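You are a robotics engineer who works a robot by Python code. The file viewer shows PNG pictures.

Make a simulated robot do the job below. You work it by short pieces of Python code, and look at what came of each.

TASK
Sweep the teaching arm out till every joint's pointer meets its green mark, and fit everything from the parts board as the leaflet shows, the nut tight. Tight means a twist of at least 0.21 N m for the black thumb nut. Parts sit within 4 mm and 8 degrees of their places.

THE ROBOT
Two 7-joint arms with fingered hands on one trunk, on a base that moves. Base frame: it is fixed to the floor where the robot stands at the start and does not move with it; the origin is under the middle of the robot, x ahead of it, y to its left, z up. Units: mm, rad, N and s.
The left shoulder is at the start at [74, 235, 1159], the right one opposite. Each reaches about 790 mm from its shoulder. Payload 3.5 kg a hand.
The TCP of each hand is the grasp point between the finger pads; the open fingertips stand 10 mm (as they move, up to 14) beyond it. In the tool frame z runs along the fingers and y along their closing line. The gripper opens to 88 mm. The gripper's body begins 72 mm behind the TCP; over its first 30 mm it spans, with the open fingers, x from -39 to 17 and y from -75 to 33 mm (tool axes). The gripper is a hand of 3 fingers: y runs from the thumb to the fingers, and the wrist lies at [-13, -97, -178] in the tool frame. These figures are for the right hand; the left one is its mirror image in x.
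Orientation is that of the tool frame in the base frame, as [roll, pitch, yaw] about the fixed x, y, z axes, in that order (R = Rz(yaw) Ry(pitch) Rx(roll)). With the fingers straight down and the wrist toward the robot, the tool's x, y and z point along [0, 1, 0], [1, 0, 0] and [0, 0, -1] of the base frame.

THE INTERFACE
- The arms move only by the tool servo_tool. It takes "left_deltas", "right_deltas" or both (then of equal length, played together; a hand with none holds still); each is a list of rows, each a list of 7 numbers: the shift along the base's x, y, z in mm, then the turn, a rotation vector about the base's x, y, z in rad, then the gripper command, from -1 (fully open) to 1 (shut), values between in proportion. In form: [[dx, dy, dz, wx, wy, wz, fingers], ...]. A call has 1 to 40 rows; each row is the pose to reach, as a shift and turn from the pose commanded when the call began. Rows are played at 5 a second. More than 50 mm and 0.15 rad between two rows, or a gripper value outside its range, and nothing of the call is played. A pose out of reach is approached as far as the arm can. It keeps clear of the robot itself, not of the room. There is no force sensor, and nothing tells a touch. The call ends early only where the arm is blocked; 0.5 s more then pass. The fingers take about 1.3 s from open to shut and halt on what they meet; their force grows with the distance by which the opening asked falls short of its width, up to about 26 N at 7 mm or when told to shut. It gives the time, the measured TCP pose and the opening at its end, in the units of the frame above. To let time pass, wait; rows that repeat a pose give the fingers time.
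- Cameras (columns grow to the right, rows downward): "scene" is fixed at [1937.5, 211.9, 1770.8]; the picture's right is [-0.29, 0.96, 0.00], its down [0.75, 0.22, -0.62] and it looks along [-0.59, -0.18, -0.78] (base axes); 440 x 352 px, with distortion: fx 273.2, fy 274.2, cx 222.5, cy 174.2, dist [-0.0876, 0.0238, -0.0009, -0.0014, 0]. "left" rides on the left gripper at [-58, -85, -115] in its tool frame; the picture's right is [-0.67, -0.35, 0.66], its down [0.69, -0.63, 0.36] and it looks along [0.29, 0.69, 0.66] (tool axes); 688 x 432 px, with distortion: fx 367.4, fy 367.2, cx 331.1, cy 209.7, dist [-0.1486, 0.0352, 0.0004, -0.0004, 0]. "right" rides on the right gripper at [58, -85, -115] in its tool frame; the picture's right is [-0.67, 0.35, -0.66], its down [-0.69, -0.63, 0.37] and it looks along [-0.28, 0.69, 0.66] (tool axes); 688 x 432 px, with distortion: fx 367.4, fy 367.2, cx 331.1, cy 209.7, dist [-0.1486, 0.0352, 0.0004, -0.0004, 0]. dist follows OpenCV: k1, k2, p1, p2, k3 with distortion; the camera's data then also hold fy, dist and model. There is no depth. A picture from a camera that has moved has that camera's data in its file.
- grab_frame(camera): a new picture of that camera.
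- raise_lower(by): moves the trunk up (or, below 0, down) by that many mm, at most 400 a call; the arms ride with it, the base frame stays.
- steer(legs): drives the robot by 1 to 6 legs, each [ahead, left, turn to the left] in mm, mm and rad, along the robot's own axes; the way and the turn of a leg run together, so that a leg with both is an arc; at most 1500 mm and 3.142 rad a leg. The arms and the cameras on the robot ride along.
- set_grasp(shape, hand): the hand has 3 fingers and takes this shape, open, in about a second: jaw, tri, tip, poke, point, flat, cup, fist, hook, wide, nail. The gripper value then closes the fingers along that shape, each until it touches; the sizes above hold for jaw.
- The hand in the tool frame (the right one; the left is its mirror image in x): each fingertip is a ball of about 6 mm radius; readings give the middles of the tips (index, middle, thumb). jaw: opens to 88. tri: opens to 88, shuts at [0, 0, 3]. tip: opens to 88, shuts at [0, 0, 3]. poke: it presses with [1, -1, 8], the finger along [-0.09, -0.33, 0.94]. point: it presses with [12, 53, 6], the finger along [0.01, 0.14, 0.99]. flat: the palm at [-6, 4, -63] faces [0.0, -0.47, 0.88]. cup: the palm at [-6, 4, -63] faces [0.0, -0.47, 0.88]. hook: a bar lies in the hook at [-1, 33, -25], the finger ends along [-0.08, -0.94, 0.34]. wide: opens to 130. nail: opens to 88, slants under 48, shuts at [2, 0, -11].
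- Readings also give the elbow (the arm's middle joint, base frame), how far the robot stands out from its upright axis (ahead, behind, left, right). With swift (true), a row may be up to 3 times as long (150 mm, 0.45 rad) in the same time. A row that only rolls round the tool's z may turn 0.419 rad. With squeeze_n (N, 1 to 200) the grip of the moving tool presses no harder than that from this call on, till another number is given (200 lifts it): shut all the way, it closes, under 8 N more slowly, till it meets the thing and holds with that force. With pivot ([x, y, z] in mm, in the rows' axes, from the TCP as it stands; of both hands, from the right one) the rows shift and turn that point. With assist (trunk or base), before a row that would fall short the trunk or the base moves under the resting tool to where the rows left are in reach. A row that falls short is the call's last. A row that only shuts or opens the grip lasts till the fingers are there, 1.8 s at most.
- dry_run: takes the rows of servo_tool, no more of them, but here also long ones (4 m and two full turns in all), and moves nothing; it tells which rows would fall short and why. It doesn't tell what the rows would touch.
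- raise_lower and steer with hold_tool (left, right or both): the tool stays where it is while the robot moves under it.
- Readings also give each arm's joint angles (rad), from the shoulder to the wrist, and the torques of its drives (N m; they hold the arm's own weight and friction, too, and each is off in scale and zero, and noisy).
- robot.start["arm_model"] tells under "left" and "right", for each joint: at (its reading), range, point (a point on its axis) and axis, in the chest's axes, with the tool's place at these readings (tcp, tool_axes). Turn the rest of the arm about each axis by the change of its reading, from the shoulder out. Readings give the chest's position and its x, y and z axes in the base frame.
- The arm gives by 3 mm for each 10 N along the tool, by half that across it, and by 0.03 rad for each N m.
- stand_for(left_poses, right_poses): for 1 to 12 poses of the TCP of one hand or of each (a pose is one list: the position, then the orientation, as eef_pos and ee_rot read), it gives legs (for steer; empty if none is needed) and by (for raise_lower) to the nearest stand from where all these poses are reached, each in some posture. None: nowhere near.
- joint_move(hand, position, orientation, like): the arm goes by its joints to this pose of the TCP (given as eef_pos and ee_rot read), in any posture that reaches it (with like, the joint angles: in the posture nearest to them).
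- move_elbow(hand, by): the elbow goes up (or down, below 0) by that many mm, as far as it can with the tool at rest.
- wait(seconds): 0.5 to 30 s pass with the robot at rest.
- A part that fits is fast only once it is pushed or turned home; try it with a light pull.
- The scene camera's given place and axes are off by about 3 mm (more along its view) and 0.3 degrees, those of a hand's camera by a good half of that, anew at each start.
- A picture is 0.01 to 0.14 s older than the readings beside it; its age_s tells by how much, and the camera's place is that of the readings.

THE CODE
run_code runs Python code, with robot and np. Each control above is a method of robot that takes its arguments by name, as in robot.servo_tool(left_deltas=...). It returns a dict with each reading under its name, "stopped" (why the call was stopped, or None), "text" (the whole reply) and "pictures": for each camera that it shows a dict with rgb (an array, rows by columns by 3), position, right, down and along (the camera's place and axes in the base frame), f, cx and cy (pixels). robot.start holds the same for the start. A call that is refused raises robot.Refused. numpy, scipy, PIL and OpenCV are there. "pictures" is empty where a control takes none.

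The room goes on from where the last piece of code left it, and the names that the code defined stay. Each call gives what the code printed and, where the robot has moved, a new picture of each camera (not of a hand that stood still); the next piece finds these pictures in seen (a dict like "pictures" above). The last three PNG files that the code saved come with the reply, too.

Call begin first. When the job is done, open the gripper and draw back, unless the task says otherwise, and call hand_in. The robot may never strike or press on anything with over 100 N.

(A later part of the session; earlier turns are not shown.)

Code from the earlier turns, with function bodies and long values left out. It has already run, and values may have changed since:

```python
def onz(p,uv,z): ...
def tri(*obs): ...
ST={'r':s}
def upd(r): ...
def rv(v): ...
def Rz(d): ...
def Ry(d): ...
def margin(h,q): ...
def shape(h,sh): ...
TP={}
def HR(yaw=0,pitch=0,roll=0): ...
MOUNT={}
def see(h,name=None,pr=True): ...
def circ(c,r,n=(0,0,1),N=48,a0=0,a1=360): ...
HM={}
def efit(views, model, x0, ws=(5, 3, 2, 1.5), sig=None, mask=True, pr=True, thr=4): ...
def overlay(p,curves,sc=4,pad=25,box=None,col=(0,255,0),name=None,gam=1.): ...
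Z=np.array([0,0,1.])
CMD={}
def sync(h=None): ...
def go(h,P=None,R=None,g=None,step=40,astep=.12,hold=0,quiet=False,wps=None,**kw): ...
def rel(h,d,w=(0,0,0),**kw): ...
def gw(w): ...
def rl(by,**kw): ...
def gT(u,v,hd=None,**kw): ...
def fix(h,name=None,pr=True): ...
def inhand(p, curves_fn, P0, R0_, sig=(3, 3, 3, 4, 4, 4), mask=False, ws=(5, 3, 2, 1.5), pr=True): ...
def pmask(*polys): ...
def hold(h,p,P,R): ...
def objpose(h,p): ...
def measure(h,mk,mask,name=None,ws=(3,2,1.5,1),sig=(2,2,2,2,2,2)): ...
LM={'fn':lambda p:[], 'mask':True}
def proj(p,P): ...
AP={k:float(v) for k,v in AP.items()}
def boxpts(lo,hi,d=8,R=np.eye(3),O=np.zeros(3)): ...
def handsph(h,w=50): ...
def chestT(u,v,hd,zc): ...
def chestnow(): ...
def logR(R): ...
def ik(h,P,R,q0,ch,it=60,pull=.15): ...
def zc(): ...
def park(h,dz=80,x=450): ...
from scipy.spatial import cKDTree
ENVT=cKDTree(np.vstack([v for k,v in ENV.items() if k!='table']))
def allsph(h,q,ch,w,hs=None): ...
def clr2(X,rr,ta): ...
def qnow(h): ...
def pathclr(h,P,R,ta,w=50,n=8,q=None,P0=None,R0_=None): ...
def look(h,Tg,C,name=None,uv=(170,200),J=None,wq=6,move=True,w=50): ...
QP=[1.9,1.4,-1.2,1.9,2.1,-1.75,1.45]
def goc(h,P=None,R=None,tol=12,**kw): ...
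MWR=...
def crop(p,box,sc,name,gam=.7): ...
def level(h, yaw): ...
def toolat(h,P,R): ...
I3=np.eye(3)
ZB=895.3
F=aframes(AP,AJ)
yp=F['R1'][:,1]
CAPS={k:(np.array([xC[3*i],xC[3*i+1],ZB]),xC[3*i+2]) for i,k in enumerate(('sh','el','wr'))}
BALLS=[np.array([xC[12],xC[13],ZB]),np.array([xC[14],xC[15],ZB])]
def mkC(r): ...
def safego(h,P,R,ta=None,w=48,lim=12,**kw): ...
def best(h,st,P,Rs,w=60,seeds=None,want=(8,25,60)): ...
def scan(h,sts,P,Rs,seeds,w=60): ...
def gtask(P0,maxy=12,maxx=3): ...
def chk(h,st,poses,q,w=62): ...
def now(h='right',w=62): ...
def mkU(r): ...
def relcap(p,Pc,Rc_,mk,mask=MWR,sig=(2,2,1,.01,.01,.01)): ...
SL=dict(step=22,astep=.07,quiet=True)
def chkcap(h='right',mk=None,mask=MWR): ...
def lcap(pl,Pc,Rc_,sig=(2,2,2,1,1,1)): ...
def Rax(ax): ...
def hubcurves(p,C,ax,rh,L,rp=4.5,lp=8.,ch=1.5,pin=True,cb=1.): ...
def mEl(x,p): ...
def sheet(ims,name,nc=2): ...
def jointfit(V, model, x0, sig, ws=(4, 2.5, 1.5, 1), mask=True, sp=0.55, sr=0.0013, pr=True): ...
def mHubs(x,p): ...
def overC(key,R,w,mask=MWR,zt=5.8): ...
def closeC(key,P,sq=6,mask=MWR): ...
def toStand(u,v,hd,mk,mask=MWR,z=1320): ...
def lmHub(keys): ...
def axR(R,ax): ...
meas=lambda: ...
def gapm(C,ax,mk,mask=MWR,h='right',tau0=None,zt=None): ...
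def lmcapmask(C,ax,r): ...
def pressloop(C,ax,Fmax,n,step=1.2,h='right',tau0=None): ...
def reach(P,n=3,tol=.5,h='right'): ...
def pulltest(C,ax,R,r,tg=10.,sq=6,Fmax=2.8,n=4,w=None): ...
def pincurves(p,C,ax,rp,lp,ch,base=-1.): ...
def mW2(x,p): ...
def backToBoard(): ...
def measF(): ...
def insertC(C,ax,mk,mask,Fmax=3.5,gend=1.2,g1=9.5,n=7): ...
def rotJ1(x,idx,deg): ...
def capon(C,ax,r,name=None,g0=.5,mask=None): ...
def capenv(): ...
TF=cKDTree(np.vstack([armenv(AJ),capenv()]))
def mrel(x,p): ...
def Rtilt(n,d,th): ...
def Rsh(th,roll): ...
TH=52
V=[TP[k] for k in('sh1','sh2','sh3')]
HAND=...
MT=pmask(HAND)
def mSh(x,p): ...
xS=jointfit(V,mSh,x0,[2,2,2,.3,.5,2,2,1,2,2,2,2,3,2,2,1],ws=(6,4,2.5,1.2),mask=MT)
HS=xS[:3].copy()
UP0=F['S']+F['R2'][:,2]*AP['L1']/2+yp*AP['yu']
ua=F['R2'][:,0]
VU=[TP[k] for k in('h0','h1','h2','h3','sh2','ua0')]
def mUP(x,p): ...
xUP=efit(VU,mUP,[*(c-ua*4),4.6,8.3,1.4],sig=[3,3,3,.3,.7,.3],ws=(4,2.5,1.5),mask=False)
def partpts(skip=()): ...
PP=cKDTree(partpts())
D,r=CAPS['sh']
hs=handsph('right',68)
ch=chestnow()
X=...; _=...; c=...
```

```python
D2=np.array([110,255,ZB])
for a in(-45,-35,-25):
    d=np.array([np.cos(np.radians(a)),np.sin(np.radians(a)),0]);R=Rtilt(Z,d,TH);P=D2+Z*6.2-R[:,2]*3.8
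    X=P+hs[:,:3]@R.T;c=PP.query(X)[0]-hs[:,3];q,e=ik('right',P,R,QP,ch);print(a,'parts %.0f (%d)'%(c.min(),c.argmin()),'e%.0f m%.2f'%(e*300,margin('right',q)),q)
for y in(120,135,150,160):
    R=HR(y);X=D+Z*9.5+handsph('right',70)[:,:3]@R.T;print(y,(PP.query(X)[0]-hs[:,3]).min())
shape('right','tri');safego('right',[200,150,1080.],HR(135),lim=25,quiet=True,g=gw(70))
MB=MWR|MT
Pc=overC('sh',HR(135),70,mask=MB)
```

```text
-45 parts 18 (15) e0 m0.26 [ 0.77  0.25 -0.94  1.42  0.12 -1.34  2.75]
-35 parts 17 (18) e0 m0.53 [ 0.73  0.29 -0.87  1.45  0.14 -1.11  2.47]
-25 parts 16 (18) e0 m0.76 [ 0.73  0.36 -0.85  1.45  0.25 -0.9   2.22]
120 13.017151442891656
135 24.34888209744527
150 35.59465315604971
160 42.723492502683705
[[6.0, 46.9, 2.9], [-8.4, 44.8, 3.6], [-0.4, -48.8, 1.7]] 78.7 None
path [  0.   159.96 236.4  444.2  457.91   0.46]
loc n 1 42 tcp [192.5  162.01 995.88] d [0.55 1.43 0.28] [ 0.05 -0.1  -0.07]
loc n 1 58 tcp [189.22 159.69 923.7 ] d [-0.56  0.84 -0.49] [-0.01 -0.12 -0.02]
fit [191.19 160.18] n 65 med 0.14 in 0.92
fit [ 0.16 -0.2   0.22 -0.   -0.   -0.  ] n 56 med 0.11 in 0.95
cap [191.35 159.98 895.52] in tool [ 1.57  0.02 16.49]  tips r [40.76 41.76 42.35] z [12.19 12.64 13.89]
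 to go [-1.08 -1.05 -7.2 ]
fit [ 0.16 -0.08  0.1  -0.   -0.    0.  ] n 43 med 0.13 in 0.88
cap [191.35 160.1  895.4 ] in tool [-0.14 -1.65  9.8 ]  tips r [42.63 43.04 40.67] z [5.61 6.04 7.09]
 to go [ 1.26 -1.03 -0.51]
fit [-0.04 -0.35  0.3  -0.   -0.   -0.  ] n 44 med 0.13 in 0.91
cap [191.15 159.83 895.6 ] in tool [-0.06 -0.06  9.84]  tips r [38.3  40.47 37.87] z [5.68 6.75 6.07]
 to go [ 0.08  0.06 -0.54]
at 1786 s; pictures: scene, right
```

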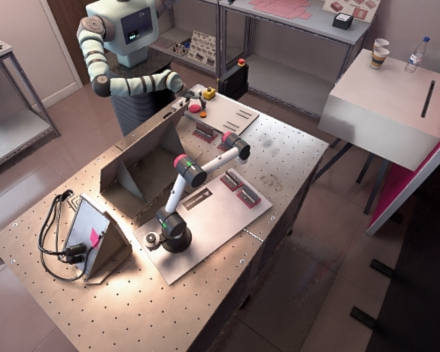

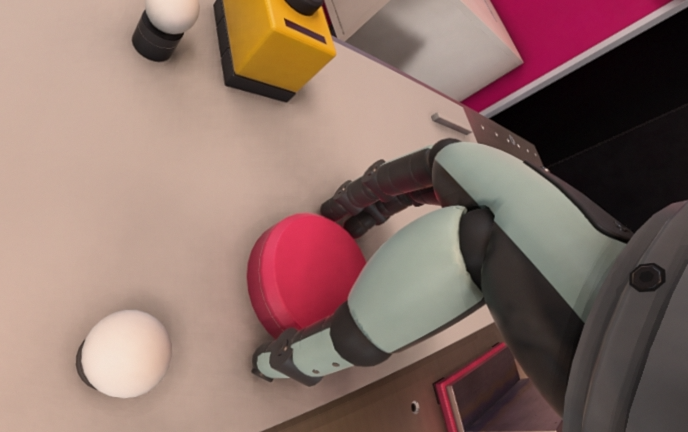

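```python
p=closeC('sh',Pc,mask=MB);CMD['right']=p['ttrue']
Rv=level('right',125);P,R=toolat('right',D2+Z*16,Rv);goc('right',P,R,**SL);p,P,Ro=measure('right',mkC(r),MB)
rel('right',(0,0,-(P[2]-ZB)-.3),step=4,hold=1,quiet=True);p,P,Ro=measure('right',mkC(r),MB)
```

```text
r t 1787.1 [192.57 158.26 905.3 ] err [ 1.5  -1.51 -0.14] [-0.2  0.   0.2] w 65.4 q [ 1.04  0.78 -1.18  1.74  1.19 -1.    0.73]
loc n 1 53 tcp [191.99 160.04 919.92] d [-0.61  0.83 -0.04] [ 0.05 -0.06 -0.07]
fit [ 1.2   0.02  0.05  1.24 -2.16  0.  ] n 41 med 0.08 in 0.95
cap [192.35 159.85 911.65] in tool [-0.1  -0.39  8.27]  tips r [34.1  33.68 32.27] z [4.3  4.84 5.44]
[[6.7, 33.1, 4.6], [-7.4, 32.5, 3.5], [0.4, -32.6, 2.5]] [ 0.04  0.01 -1.  ]
loc n 0 33 tcp [110.65 252.91 919.68] d [0.17 0.   0.19] [-0.03 -0.01 -0.07]
fit [ 0.18 -0.02 -0.11 -0.85  0.9   0.1 ] n 43 med 0.07 in 1.00
obj [110.78 252.48 911.3 ] [-1.28  1.   -9.56] in hand [-0.24 -0.51  8.38]
loc n 0 33 tcp [110.09 255.01 905.96] d [-0.63 -0.    1.8 ] [-0.02  0.01 -0.06]
fit [-0.04  0.67 -0.46  0.98 -0.36  0.23] n 41 med 0.09 in 0.95
obj [110.18 255.26 897.11] [-0.22  0.87 -9.31] in hand [-0.62  0.05  8.83]
at 1791 s; pictures: scene, right, a.png
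```

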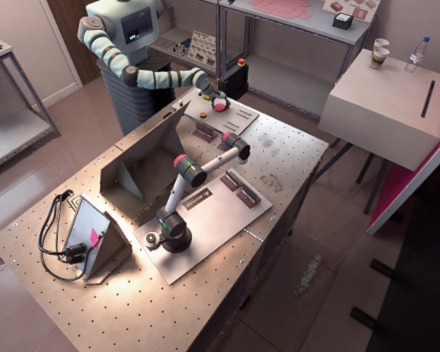

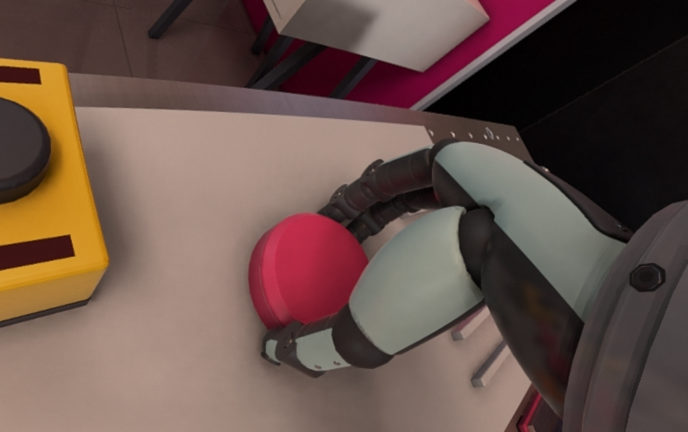

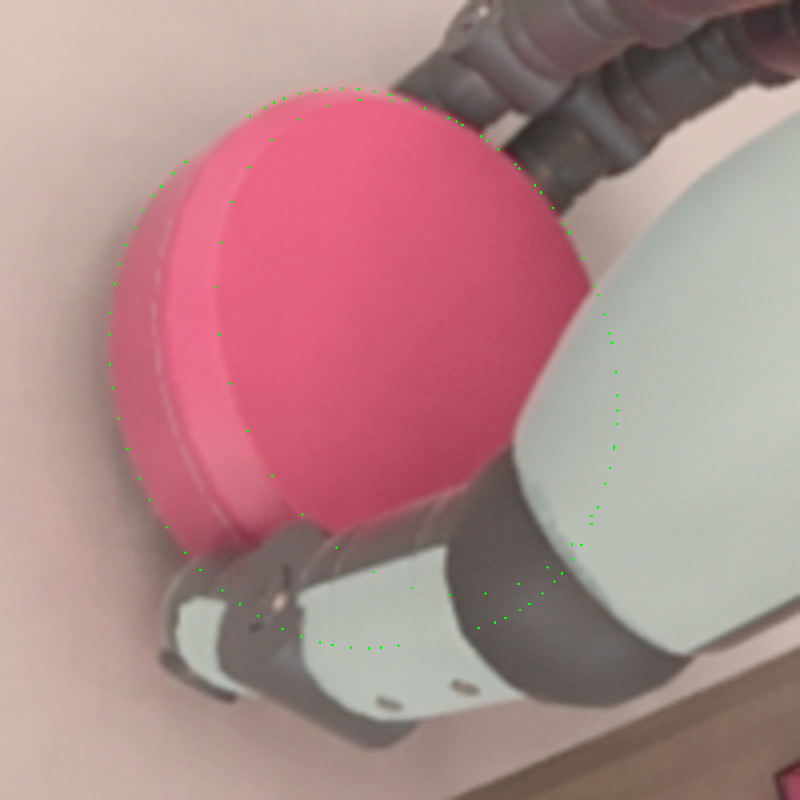

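```python
rel('right',(0,0,-1),step=1,hold=1,quiet=True);go('right',g=gw(72),hold=1,quiet=True);rel('right',(0,0,70),step=15,quiet=True);p=fix('right')
x=efit([p],lambda x,p:mkC(r)(0,0)(np.r_[x,ZB],I3,p),D2[:2],ws=(6,4,2,1.5,1),sig=[3,3],mask=MB);D2=np.r_[x,ZB];CAPS['sh']=(D2,r)
shape('right','tip');d=np.array([np.cos(np.radians(-30)),np.sin(np.radians(-30)),0]);RP=Rtilt(Z,d,TH)
safego('right',D2+Z*45,RP,w=70,lim=15,g=gw(70),quiet=True);p=fix('right','tp0');print(p['tips'])
pl=look('left',D2+Z*30+d*15,D2+np.array([-60,130,130.]),'tp1',uv=(180,200),w=64,move=False)
```

```text
loc n 0 42 tcp [110.68 252.57 972.31] d [0.05 0.4  0.31] [ 0.01 -0.02 -0.05]
fit [109.11 256.31] n 75 med 0.16 in 0.92
[[1.4, 49.2, 1.8], [-7.5, -2.9, -34.2], [0.8, -50.1, 0.7]] 78.0 None
path [  0.    28.61  78.74 431.29 428.94   0.69]
loc n 0 62 tcp [108.88 257.11 938.74] d [0.68 0.27 0.13] [ 0.   -0.05 -0.03]
[[0.2, 37.6, 5.3], [-7.6, -3.0, -42.2], [0.1, -39.3, 3.7]]
look [ 96. 207. 966.] t18.6 (30, 171) (497, 470) path [  0.42  30.07 171.34 496.88 469.93   0.02]
at 1799 s; pictures: scene, right
```

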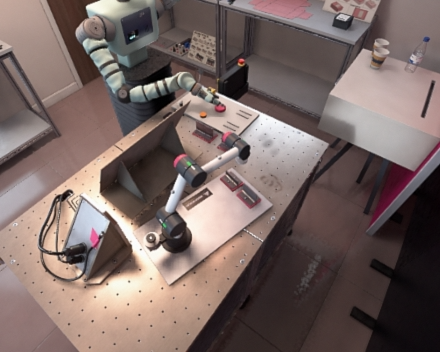

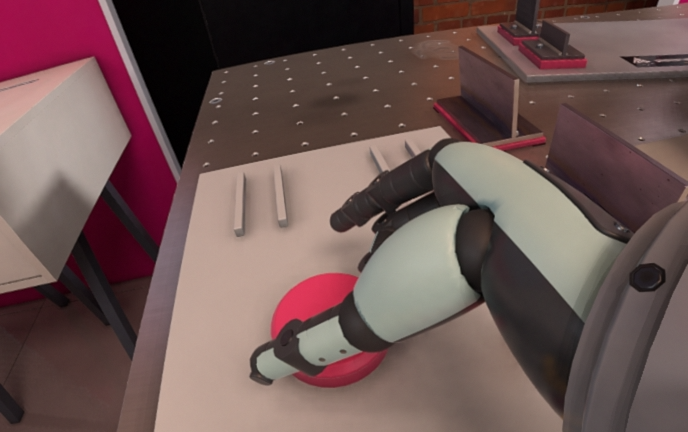

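```python
def handdist(Pl,Rl_,w=64):
    hl=handsph('left',w);Xl=Pl+hl[:,:3]@Rl_.T;_,_,X,rr=allsph('right',qnow('right'),chestnow(),70)
    return (np.linalg.norm(Xl[:,None]-X[None],axis=2)-hl[:,3:]-rr).min(),(PP.query(Xl)[0]-hl[:,3]).min()
for C in([-110,330,1060.],[-60,400,1080.],[-130,280,1040.]):
    o=look('left',D2+Z*25+d*15,np.array(C),uv=(150,200),w=64,move=False);print(o['P']+o['R']@MOUNT['left'][0],handdist(o['P'],o['R']),o['q'])
```

```text
look [-19. 220. 981.] t3.8 (53, 230) (585, 593) path [  0.38  52.97 230.17 585.35 590.86   0.02]
[-108.41  317.32 1064.11] (np.float64(89.30585599529593), np.float64(62.60518919761874)) [ 1.15  0.62 -0.91  0.64  2.74 -1.99  2.14]
look [  14.  230. 1012.] t17.6 (74, 237) (538, 539) path [  0.43  73.6  237.02 538.23 539.38   0.02]
[ -61.    341.38 1091.38] (np.float64(74.30237697849351), np.float64(54.89780596793363)) [ 1.33  0.47 -0.92  0.45  2.74 -2.26  2.63]
look [-22. 199. 961.] t1.1 (38, 221) (609, 632) path [  0.42  38.33 221.04 609.54 626.25   0.02]
[-129.12  276.34 1043.09] (np.float64(90.6275304095917), np.float64(53.35661683717117)) [ 0.99  0.81 -1.01  1.01  2.74 -1.54  1.92]
at 1799 s; pictures: none, as the robot has not moved
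```

```python
Pl_,Rl_=np.array([-30,290,965.]),Ry(-12)@HR(15);print(handdist(Pl_,Rl_))
safego('left',[-50,260,1120.],HR(30),lim=25,quiet=True,w=64);safego('left',Pl_,Rl_,lim=25,quiet=True,w=64)
Pg=D2+Z*6.3-RP[:,2]*4.5
goc('right',Pg+Z*16,RP,step=8,quiet=True,g=gw(72));p=fix('right','tp2');pl=see('left','tp3');print(p['tips'])
uv=proj(pl,D2+Z*30+d*20);crop(pl,(int(uv[0]-90),int(uv[1]-75),int(uv[0]+90),int(uv[1]+75)),6,'a.png',gam=.6)
```

```text
(np.float64(95.43380260338006), np.float64(120.88228884693233))
path [  0.   216.69 379.15 542.13 566.62   0.6 ]
path [  0.    67.98 237.55 522.91 542.34   0.57]
loc n 0 67 tcp [112.84 254.52 920.07] d [ 0.3   0.35 -0.48] [ 0.   -0.02  0.01]
loc n 0 50 tcp [-28.01 289.67 964.98] d [0.06 0.   0.11] [-0.   -0.01 -0.02]
[[0.6, 42.1, 3.7], [-8.0, -3.4, -39.2], [-1.2, -43.1, 2.7]]
at 1803 s; pictures: scene, right, left, a.png
```

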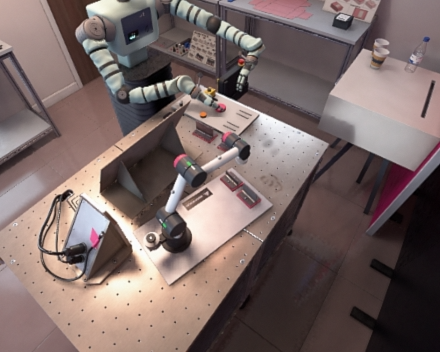

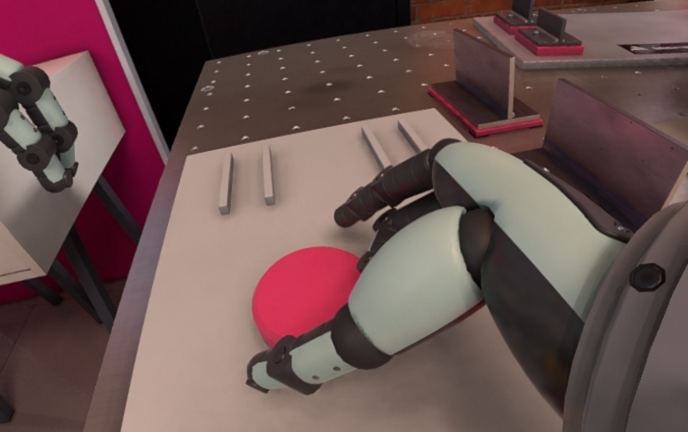

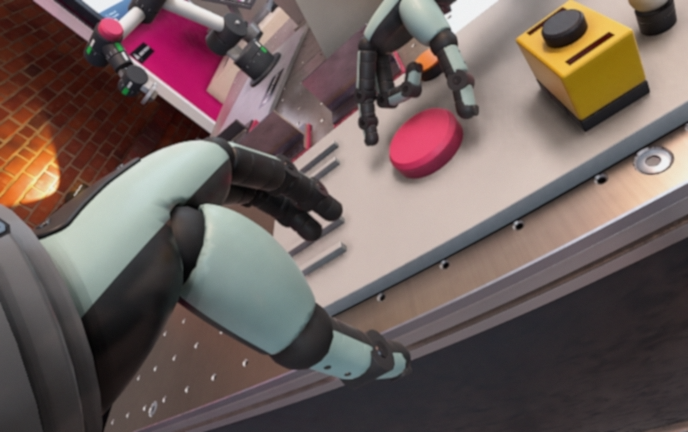

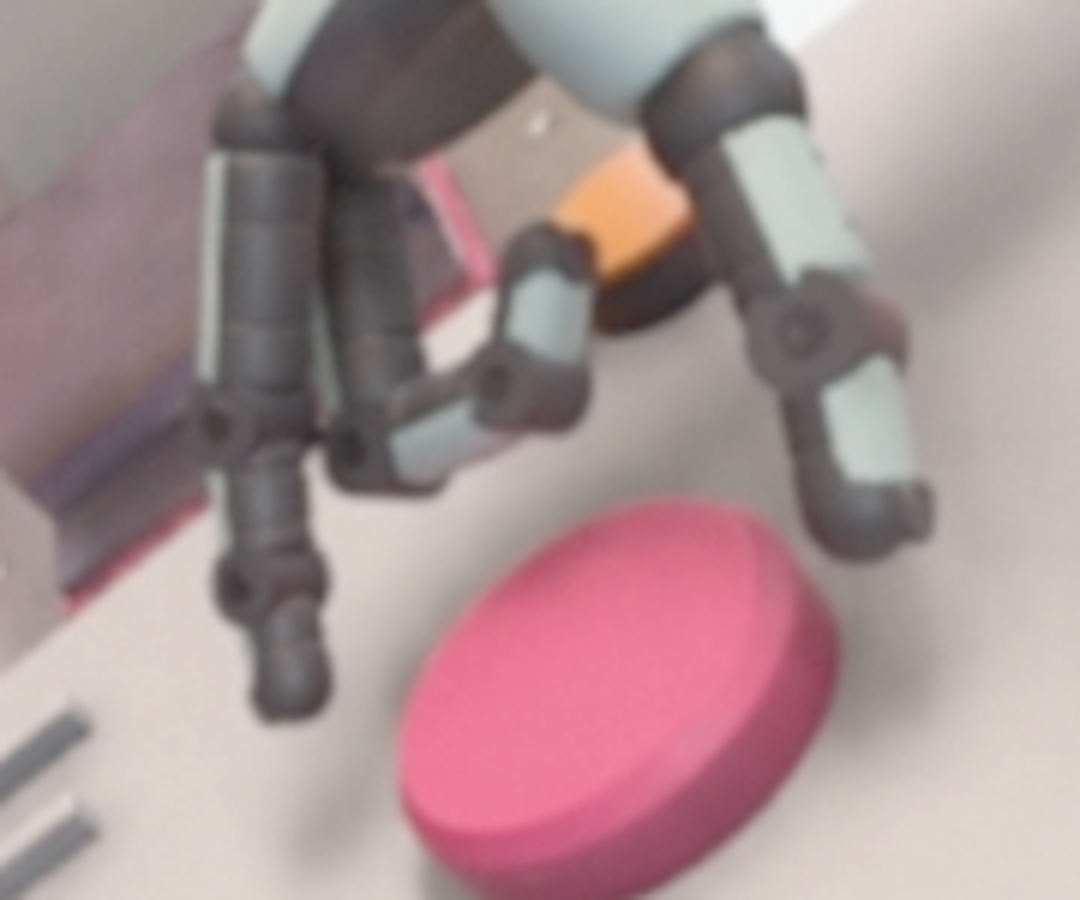

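```python
b0=np.array([int(uv[0]-90),int(uv[1]-75)]);Pt,Rt=p['ttrue']
crop(p,(320,180,440,300),8,'a.png',gam=.45)
def onx(pl,uv,x):
    c=onz(pl,uv,0);C=pl['position'];a=Rt.T@(C-Pt);dd=Rt.T@(c-C);return a+dd*(x-a[0])/dd[0]
for nm,cc in(('DIP',(535,385)),('DIPpin',(497,378)),('PIP',(385,450)),('mtip',(548,265)),('itip',(291,680)),('ttip',(850,515))):
    print(nm,[onx(pl,b0+(np.array(cc)+.5)/6-.5,x).round(1) for x in(-10,-8,0)])
print(Rt.T@(pl['position']-Pt))
```

```text
DIP [array([-10. ,   2.4, -26.4]), array([ -8. ,   1.1, -25.7]), array([ -0. ,  -4.3, -23. ])]
DIPpin [array([-10. ,   8. , -29.1]), array([ -8. ,   6.6, -28.4]), array([  0. ,   1. , -25.6])]
PIP [array([-10. ,  27.6, -25.6]), array([ -8. ,  26. , -24.9]), array([  0. ,  19.8, -22.2])]
mtip [array([-10. ,  -2.4, -40.4]), array([ -8. ,  -3.7, -39.6]), array([  0. ,  -8.9, -36.4])]
itip [array([-10. ,  50.3,   0.7]), array([-8. , 48.5,  1.1]), array([ 0. , 41.5,  2.9])]
ttip [array([-10. , -36.8,   1.2]), array([ -8. , -37.8,   1.6]), array([  0. , -41.8,   3.4])]
[ 223.27 -154.7    52.03]
at 1803 s; pictures: a.png
```

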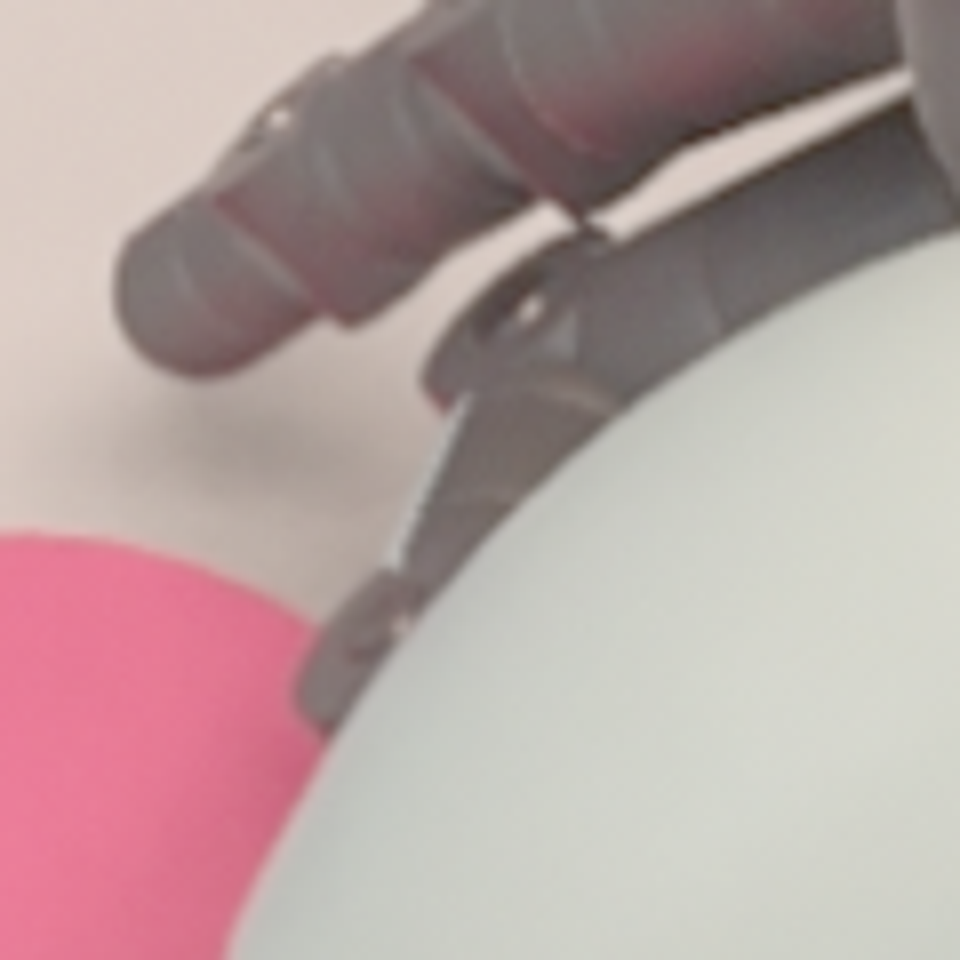

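```python
ch=chestT(615,-315,155.5,1320);qq=np.array([1.06,1.7,-2.02,1.2,1.76,-0.74,-0.55])
for th in(44,46,48):
    for ro in(-70,-62,-55,-48):
        R=Rsh(th,ro);o_=[]
        for P in(HS-yp*21,HS-yp*21+Z*35):
            q,e=ik('right',P,R,qq,ch,pull=0);_,_,X,rr=allsph('right',q,ch,58);d1,d2=clr2(X,rr,TF);o_.append('env %.0f(%d) %.0f arm %.0f'%(d1[:25].min(),d1[:25].argmin(),d1[25:].min(),d2[18:].min()))
        print(th,ro,o_,q)
```

```text
44 -70 ['env 23(22) 8 arm 52', 'env 25(24) 30 arm 55'] [ 1.16  1.69 -2.06  1.25  1.58 -1.04 -0.48]
44 -62 ['env 20(22) 11 arm 52', 'env 23(24) 36 arm 54'] [ 1.16  1.76 -2.05  1.31  1.53 -0.91 -0.47]
44 -55 ['env 18(24) 14 arm 52', 'env 20(24) 38 arm 52'] [ 1.15  1.82 -2.03  1.35  1.5  -0.79 -0.46]
44 -48 ['env 16(24) 15 arm 52', 'env 16(24) 39 arm 52'] [ 1.14  1.87 -2.02  1.39  1.46 -0.65 -0.45]
46 -70 ['env 28(24) 11 arm 51', 'env 29(23) 34 arm 52'] [ 1.16  1.67 -2.05  1.21  1.63 -1.07 -0.49]
46 -62 ['env 24(24) 16 arm 51', 'env 25(23) 40 arm 52'] [ 1.16  1.75 -2.04  1.28  1.59 -0.94 -0.49]
46 -55 ['env 20(24) 18 arm 51', 'env 23(23) 44 arm 50'] [ 1.15  1.81 -2.02  1.32  1.57 -0.81 -0.49]
46 -48 ['env 17(24) 20 arm 51', 'env 20(23) 45 arm 50'] [ 1.13  1.86 -2.01  1.36  1.54 -0.67 -0.49]
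48 -70 ['env 31(24) 13 arm 50', 'env 31(23) 38 arm 48'] [ 1.15  1.66 -2.05  1.18  1.69 -1.09 -0.51]
48 -62 ['env 26(24) 21 arm 50', 'env 28(23) 44 arm 48'] [ 1.16  1.73 -2.03  1.24  1.65 -0.96 -0.51]
48 -55 ['env 23(24) 23 arm 50', 'env 25(23) 49 arm 48'] [ 1.15  1.8  -2.02  1.29  1.63 -0.84 -0.51]
48 -48 ['env 20(24) 25 arm 50', 'env 22(23) 50 arm 48'] [ 1.13  1.85 -2.01  1.33  1.62 -0.7  -0.53]
at 1803 s; pictures: none, as the robot has not moved
```

```python
TH=46;RP=Rtilt(Z,d,TH);TIPZ=3.6
goc('right',D2+Z*14-RP[:,2]*TIPZ,RP,step=6,quiet=True,hold=1)
MT2=pmask(HAND)|pmask([(240,372),(262,345),(300,335),(330,315),(350,370),(310,398),(250,396)])
def tipsin(p,P,Ro):
    Pt,Rt=p['ttrue'];l=(np.array(p['tips'])[[0,2]]@Rt.T+Pt-P)@Ro;c=Ro.T@(Pt+Rt[:,2]*TIPZ-P);dd=Ro.T@-Rt[:,2];dd[2]=0;dd/=np.linalg.norm(dd);yy=Ro.T@Rt[:,1]
    print('  pinch point in cap: lean %.1f close %.1f height %.1f | tilt %.1f %.1f| tips h'%(c@dd,c@yy,c[2],np.degrees(np.arccos(-Rt[:,2]@Ro[:,2])),np.degrees(np.arcsin(yy[2]))),l[:,2],'r',np.hypot(l[:,0],l[:,1]));return c
for i in range(4):
    p=fix('right',pr=False);P,Ro=inhand(p,mkC(r)(0,0),D2,I3,sig=(2,2,.3,.01,.01,.01),mask=MT2,ws=(5,3,1.5,1));c=tipsin(p,P,Ro);e=np.array([0,0,6.2])-c
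    if i==3 or (i and np.abs(e).max()<.6): break
    rel('right',e,step=3,hold=1,quiet=True)
pl=see('left');crop(pl,(int(uv[0]-90),int(uv[1]-55),int(uv[0]+90),int(uv[1]+95)),6,'a.png',gam=.6)
overlay(p,mkC(r)(0,0)(P,Ro,p),4,box=(220,190,420,400),name='b.png',gam=.6)
```

```text
fit [-0.03  1.06  0.49  0.   -0.    0.  ] n 42 med 0.12 in 0.95
  pinch point in cap: lean -0.4 close -1.5 height 14.2 | tilt 46.0 -0.0| tips h [14.59 14.02] r [40.63 44.6 ]
fit [-0.15  1.54  0.3   0.   -0.    0.  ] n 47 med 0.11 in 0.96
  pinch point in cap: lean 1.1 close -0.1 height 5.9 | tilt 45.9 0.1| tips h [6.31 5.58] r [41.96 43.32]
fit [-0.32  2.15  0.4   0.   -0.    0.  ] n 46 med 0.13 in 0.91
  pinch point in cap: lean -0.0 close 0.4 height 6.4 | tilt 45.8 -0.0| tips h [6.76 6.21] r [42.52 42.71]
loc n 0 49 tcp [-27.62 289.79 965.05] d [0.06 0.   0.19] [-0.01 -0.02 -0.02]
at 1806 s; pictures: scene, right, a.png, b.png
```

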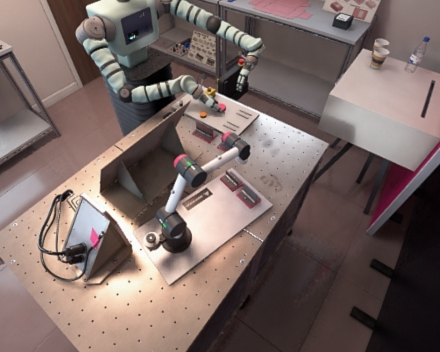

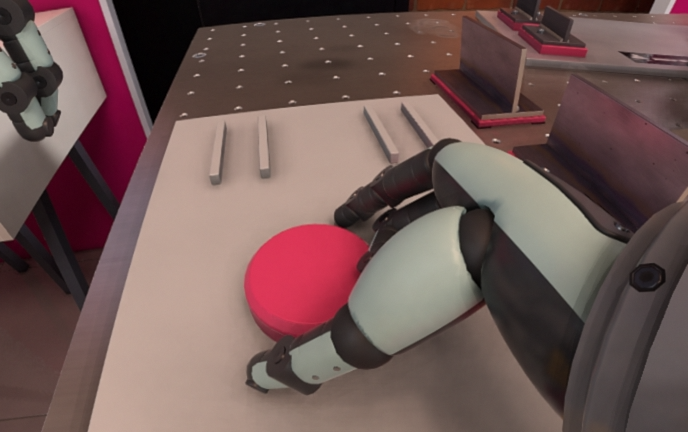

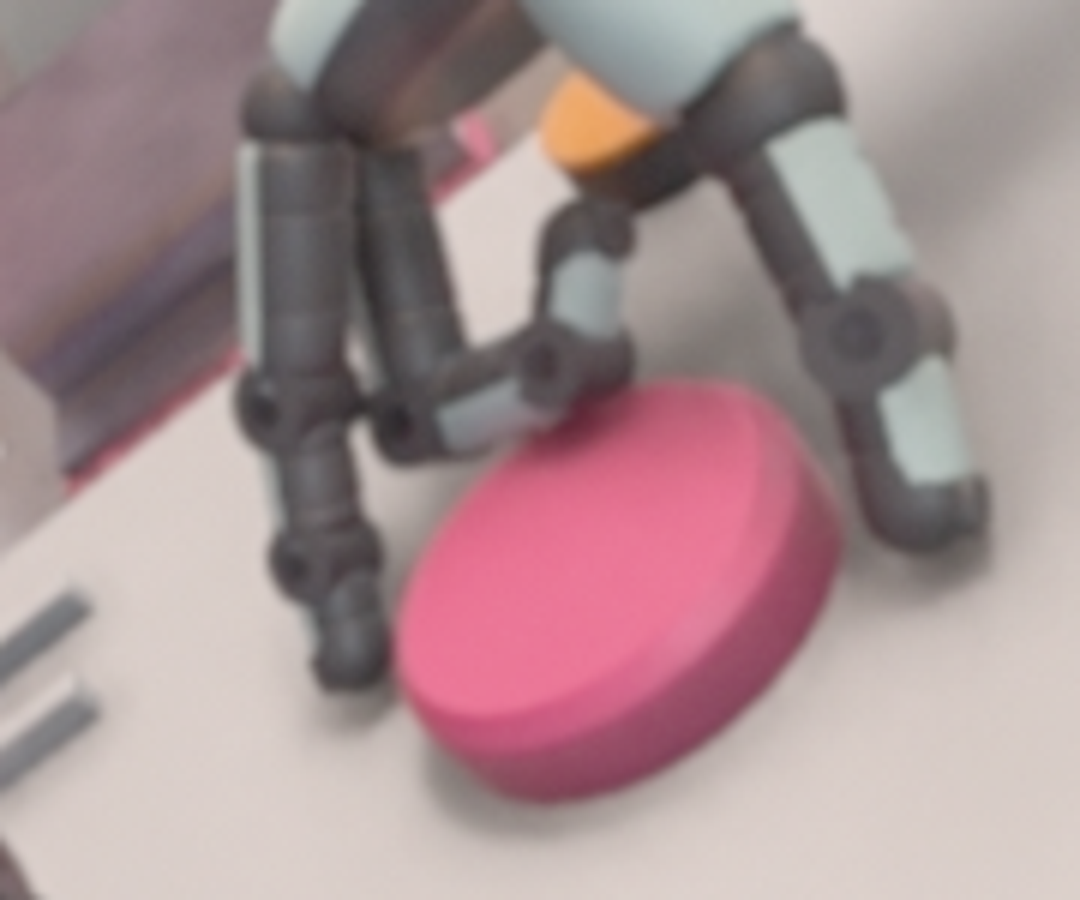

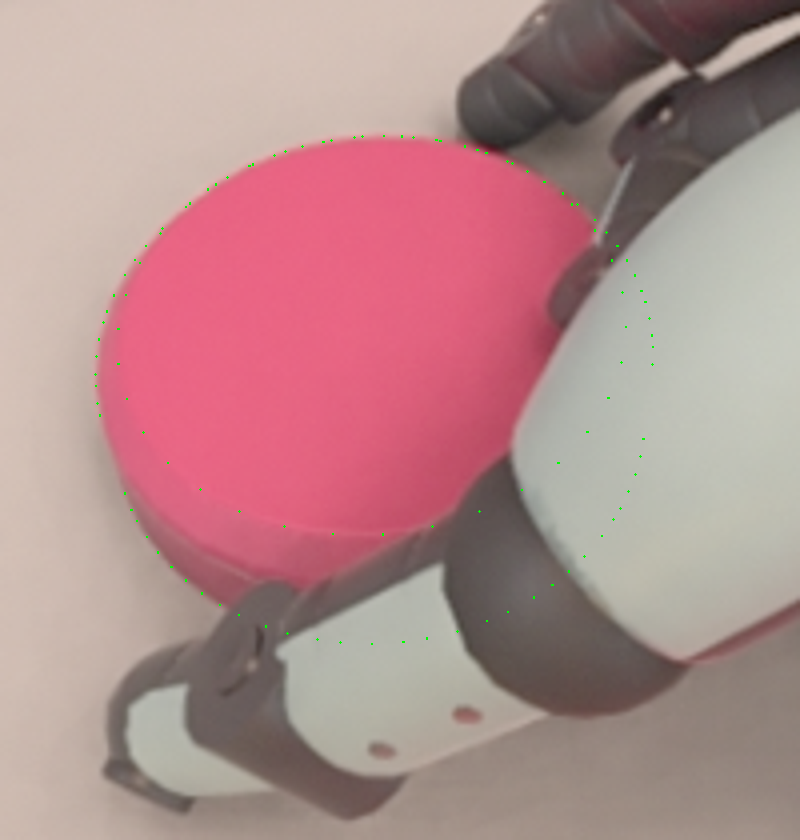

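```python
MT3=pmask(HAND)|MWR
go('right',g=1,squeeze_n=6);rel('right',(0,0,11),step=5,quiet=True);p=see('right',pr=False)
P,Ro=inhand(p,mkC(r)(0,0),P+Z*11,I3,sig=(3,3,2,5,5,.01),mask=MT3,ws=(7,4,2.5,1.5,1));hold('right',p,P,Ro);tipsin(p,P,Ro)
def chkT(name=None):
    p=see('right',name,pr=False);P,Ro=inhand(p,mkC(r)(0,0),*objpose('right',p),sig=(2,2,2,4,4,4),mask=MT3,ws=(5,2.5,1.5,1),pr=False);hold('right',p,P,Ro);tipsin(p,P,Ro);p['curves']=mkC(r)(0,0)(P,Ro,p)
    if ST['r']['right_grip_width']<30: raise RuntimeError('empty')
    return p
for i in range(3):
    upd(robot.wait(seconds=8));p=chkT()
overlay(p,p['curves'],4,box=(220,190,420,400),name='b.png',gam=.6);pl=see('left');crop(pl,(int(uv[0]-90),int(uv[1]-55),int(uv[0]+90),int(uv[1]+95)),6,'a.png',gam=.6);print(p['tips'])
```

```text
r t 1807.7 [110.93 256.7  902.7 ] err [-0.29 -0.86 -1.93] [0.1 0.1 0. ] w 53.7 q [ 0.73  0.25 -0.76  1.42  0.27 -1.11  2.18]
fit [-0.12  0.71  0.18  2.73 -1.87  0.  ] n 41 med 0.06 in 0.98
  pinch point in cap: lean 0.0 close 0.1 height 6.1 | tilt 46.2 -3.3| tips h [5.47 7.99] r [31.42 34.06]
  pinch point in cap: lean -0.5 close 0.0 height 6.0 | tilt 46.9 -2.2| tips h [4.05 9.76] r [30.41 34.23]
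  pinch point in cap: lean -0.2 close -0.3 height 6.1 | tilt 46.7 -2.7| tips h [4.97 8.53] r [30.51 33.5 ]
  pinch point in cap: lean -0.2 close -0.2 height 6.1 | tilt 46.8 -2.7| tips h [4.91 8.51] r [30.53 33.47]
loc n 0 47 tcp [-27.86 289.83 964.96] d [0.05 0.   0.19] [-0.01 -0.02 -0.02]
[[-0.1, 30.5, 3.1], [-7.6, -2.0, -49.5], [0.2, -33.6, 2.6]]
at 1833 s; pictures: scene, right, b.png, a.png
```

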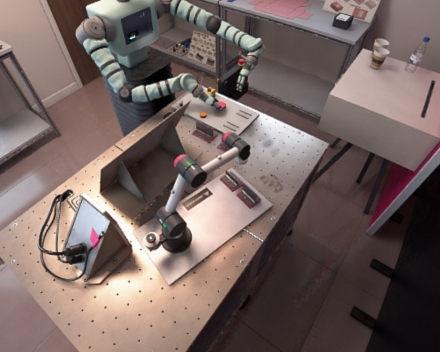

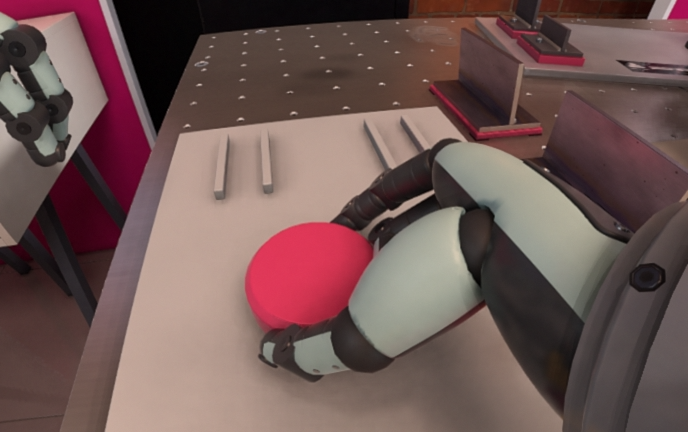

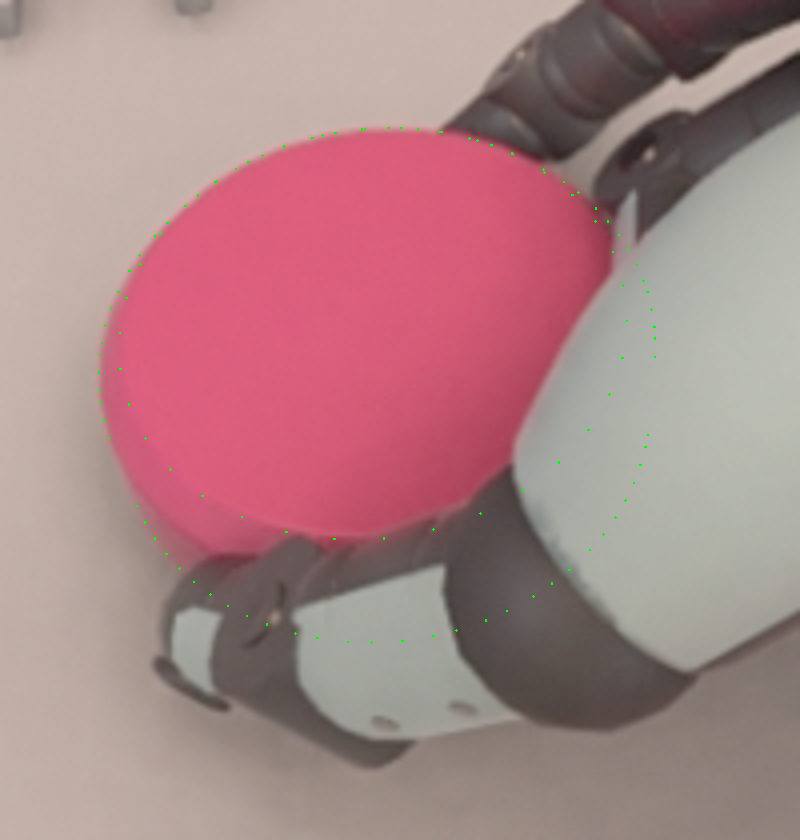

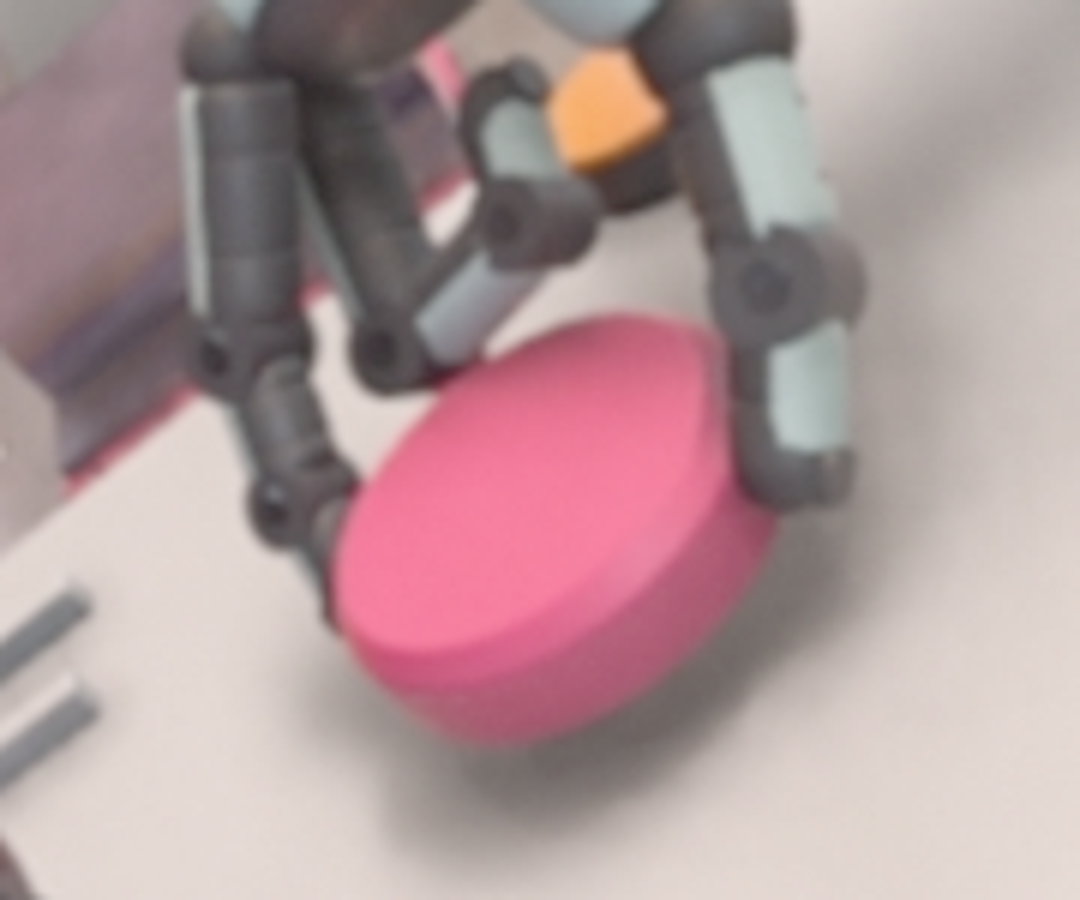

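```python
def two(p,pl,P,Ro):
    ML_=np.zeros((432,688),np.uint8)
    def m(x,q): 
        P_=P+x[:3]+(x[6:9] if q is pl else 0);return mkC(r)(0,0)(P_,rv(np.radians(x[3:6]))@Ro,q)
    pl['h']='left';HMs=dict(HM);HM['right']=MT3;HM['left']=ML_
    try: x=efit([p,pl],m,np.zeros(9),sig=[2,2,2,6,6,.01,1,1,1],ws=(6,4,2.5,1.5,1))
    finally: HM.update(HMs)
    return P+x[:3],rv(np.radians(x[3:6]))@Ro,m(x,pl)
P,Ro,cl=two(p,pl,*objpose('right',p));tipsin(p,P,Ro)
overlay(p,mkC(r)(0,0)(P,Ro,p),4,box=(220,190,420,400),name='b.png',gam=.6);overlay(pl,cl,7,name='a.png',gam=.6,pad=15)
```

```text
fit [ 0.09 -0.5   0.54 -0.35  0.17  0.    1.76 -0.89 -0.72] n 144 med 0.15 in 0.83
  pinch point in cap: lean -0.5 close 0.2 height 5.5 | tilt 46.8 -2.3| tips h [4.57 7.74] r [30.86 33.16]
at 1833 s; pictures: b.png, a.png
```

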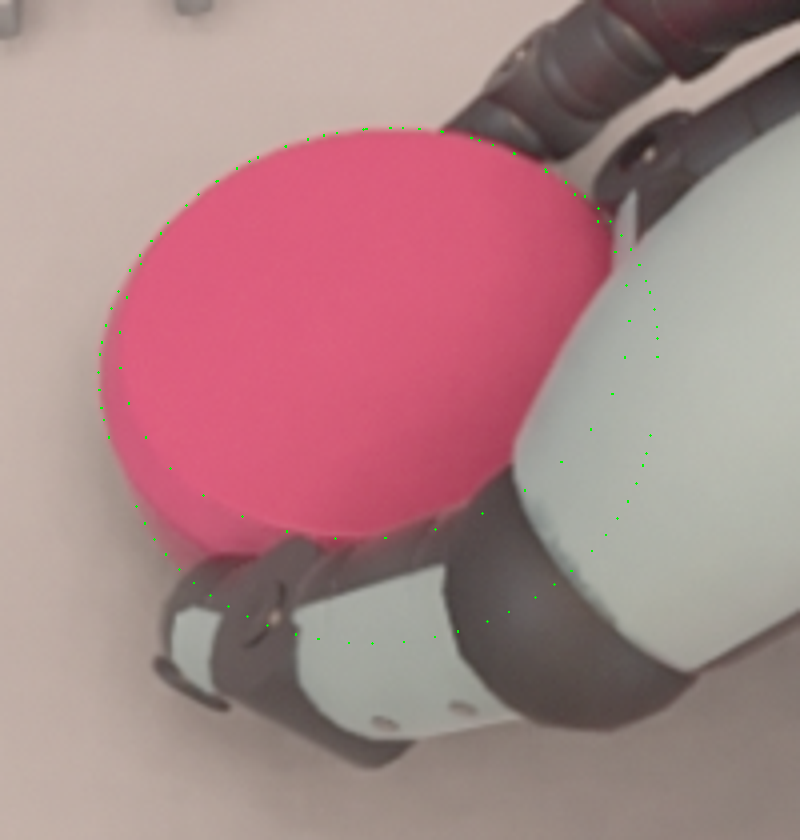

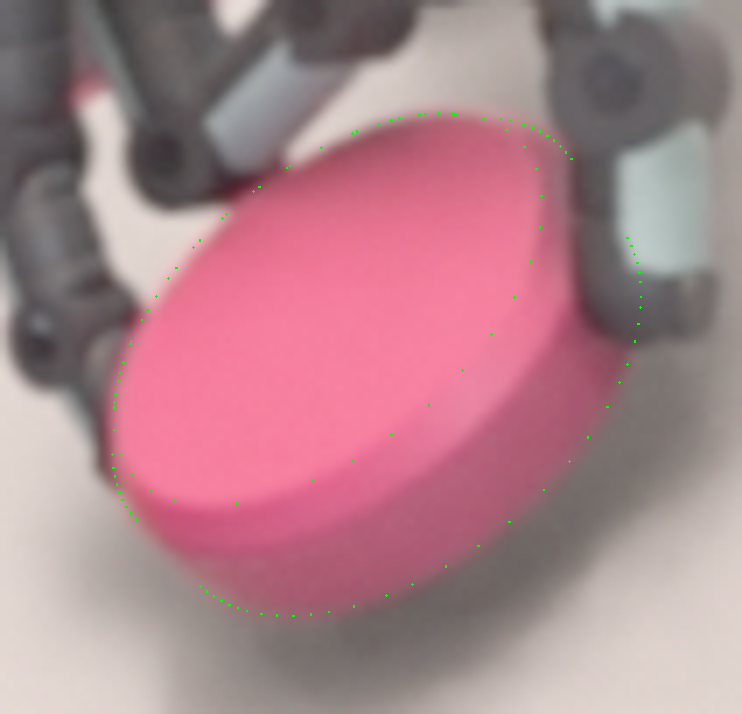

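```python
hold('right',p,P,Ro)
safego('left',[-50,240,1120.],HR(30),lim=25,quiet=True,w=64);park('left')
RS=Rsh(46.8,-55)
goc('right',CMD['right'][0]+[0,0,45],**SL)
for a in(-65,-45,-25,0,25):
    print(a,*pathclr('right',np.array([120,260,965.]),Rz(a)@RS,TF,58,n=16),np.degrees(np.linalg.norm(logR(Rz(a)@RS@CMD['right'][1].T))))
```

```text
path [  0.    86.54 254.34 524.79 544.53   0.62]
l t 1837.2 [-113.1   116.89 1308.6 ] err [-1.33 -0.2   1.  ] [-0.  -0.2 -0.4] w 64.7 q [ 1.88  1.44 -1.1   1.92  2.21 -1.88  1.53]
-65 [ 97.51  42.69 110.51 425.45 417.72   0.1 ] [ 1.6  -0.2  -0.81  0.13  1.14 -2.02  0.52] 122.81601645476043
-45 [ 67.71  42.43 110.67 427.87 421.77   0.27] [ 1.47 -0.13 -0.87  0.45  1.11 -2.09  0.36] 135.32629078732313
-25 [ 32.67  38.95 110.49 429.75 424.97   0.02] [ 1.6  -0.31 -0.94  0.05  1.01 -1.65 -0.18] 148.67317841606726
0 [  0.    30.21 109.66 430.64 428.28   0.44] [ 1.47  0.04 -1.3   0.81  1.31 -1.71 -0.24] 166.06748417427917
25 [612.8   -7.6   80.22 308.12 372.95   0.02] [ 2.78 -0.38  2.55  2.25 -0.52 -0.64  2.98] 176.1987731159546
at 1838 s; pictures: scene, right, left
```

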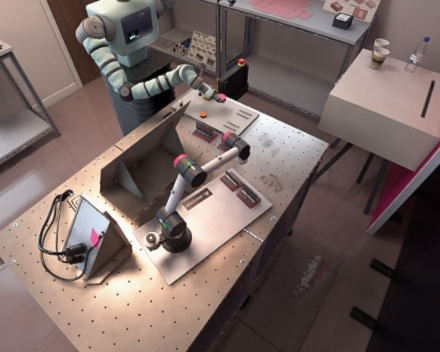

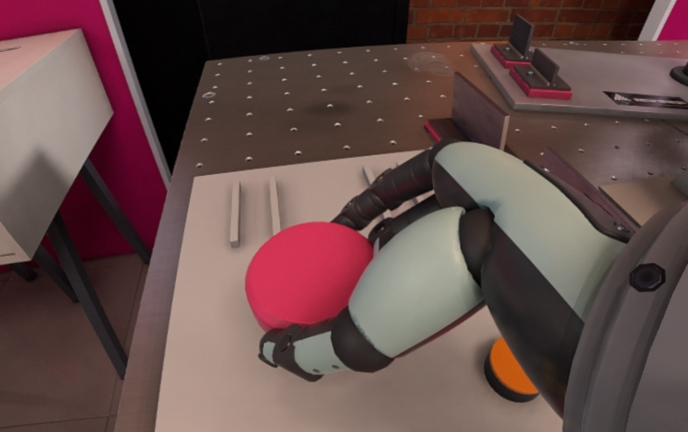

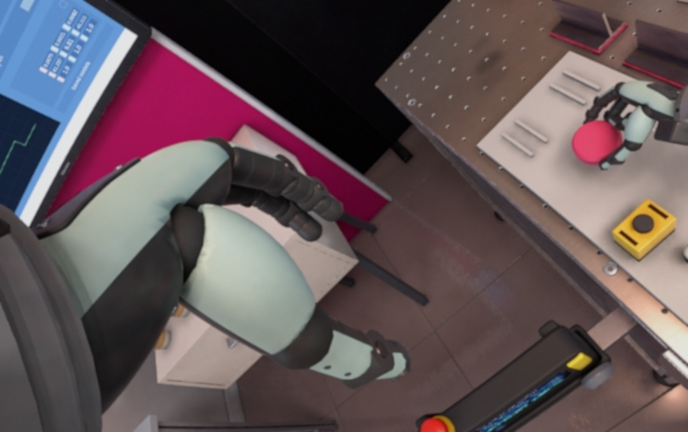

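```python
PT0=np.array([120,255,965.])
safego('right',PT0,HR(115),w=58,**SL);p=chkT()
safego('right',PT0,RS,w=58,**SL);p=chkT()
upd(robot.wait(seconds=10));p=chkT();overlay(p,p['curves'],4,box=(220,190,420,400),name='b.png',gam=.6);print(objpose('right',p)[1][:,2],-yp)
```

```text
path [  0.    51.8  106.9  430.23 426.88   0.71]
  pinch point in cap: lean -1.0 close 0.3 height 4.5 | tilt 48.2 -1.3| tips h [4.03 6.26] r [30.89 32.7 ]
path [  0.    30.22 177.71 454.33 445.9    0.46]
  pinch point in cap: lean -0.3 close 0.1 height 4.1 | tilt 50.2 -1.2| tips h [3.64 5.78] r [30.7  32.87]
  pinch point in cap: lean -0.7 close -0.1 height 5.2 | tilt 51.8 -2.3| tips h [3.62 6.51] r [31.24 33.01]
[-0.15 -0.99 -0.01] [-0.24 -0.97 -0.  ]
at 1858 s; pictures: scene, right, b.png
```

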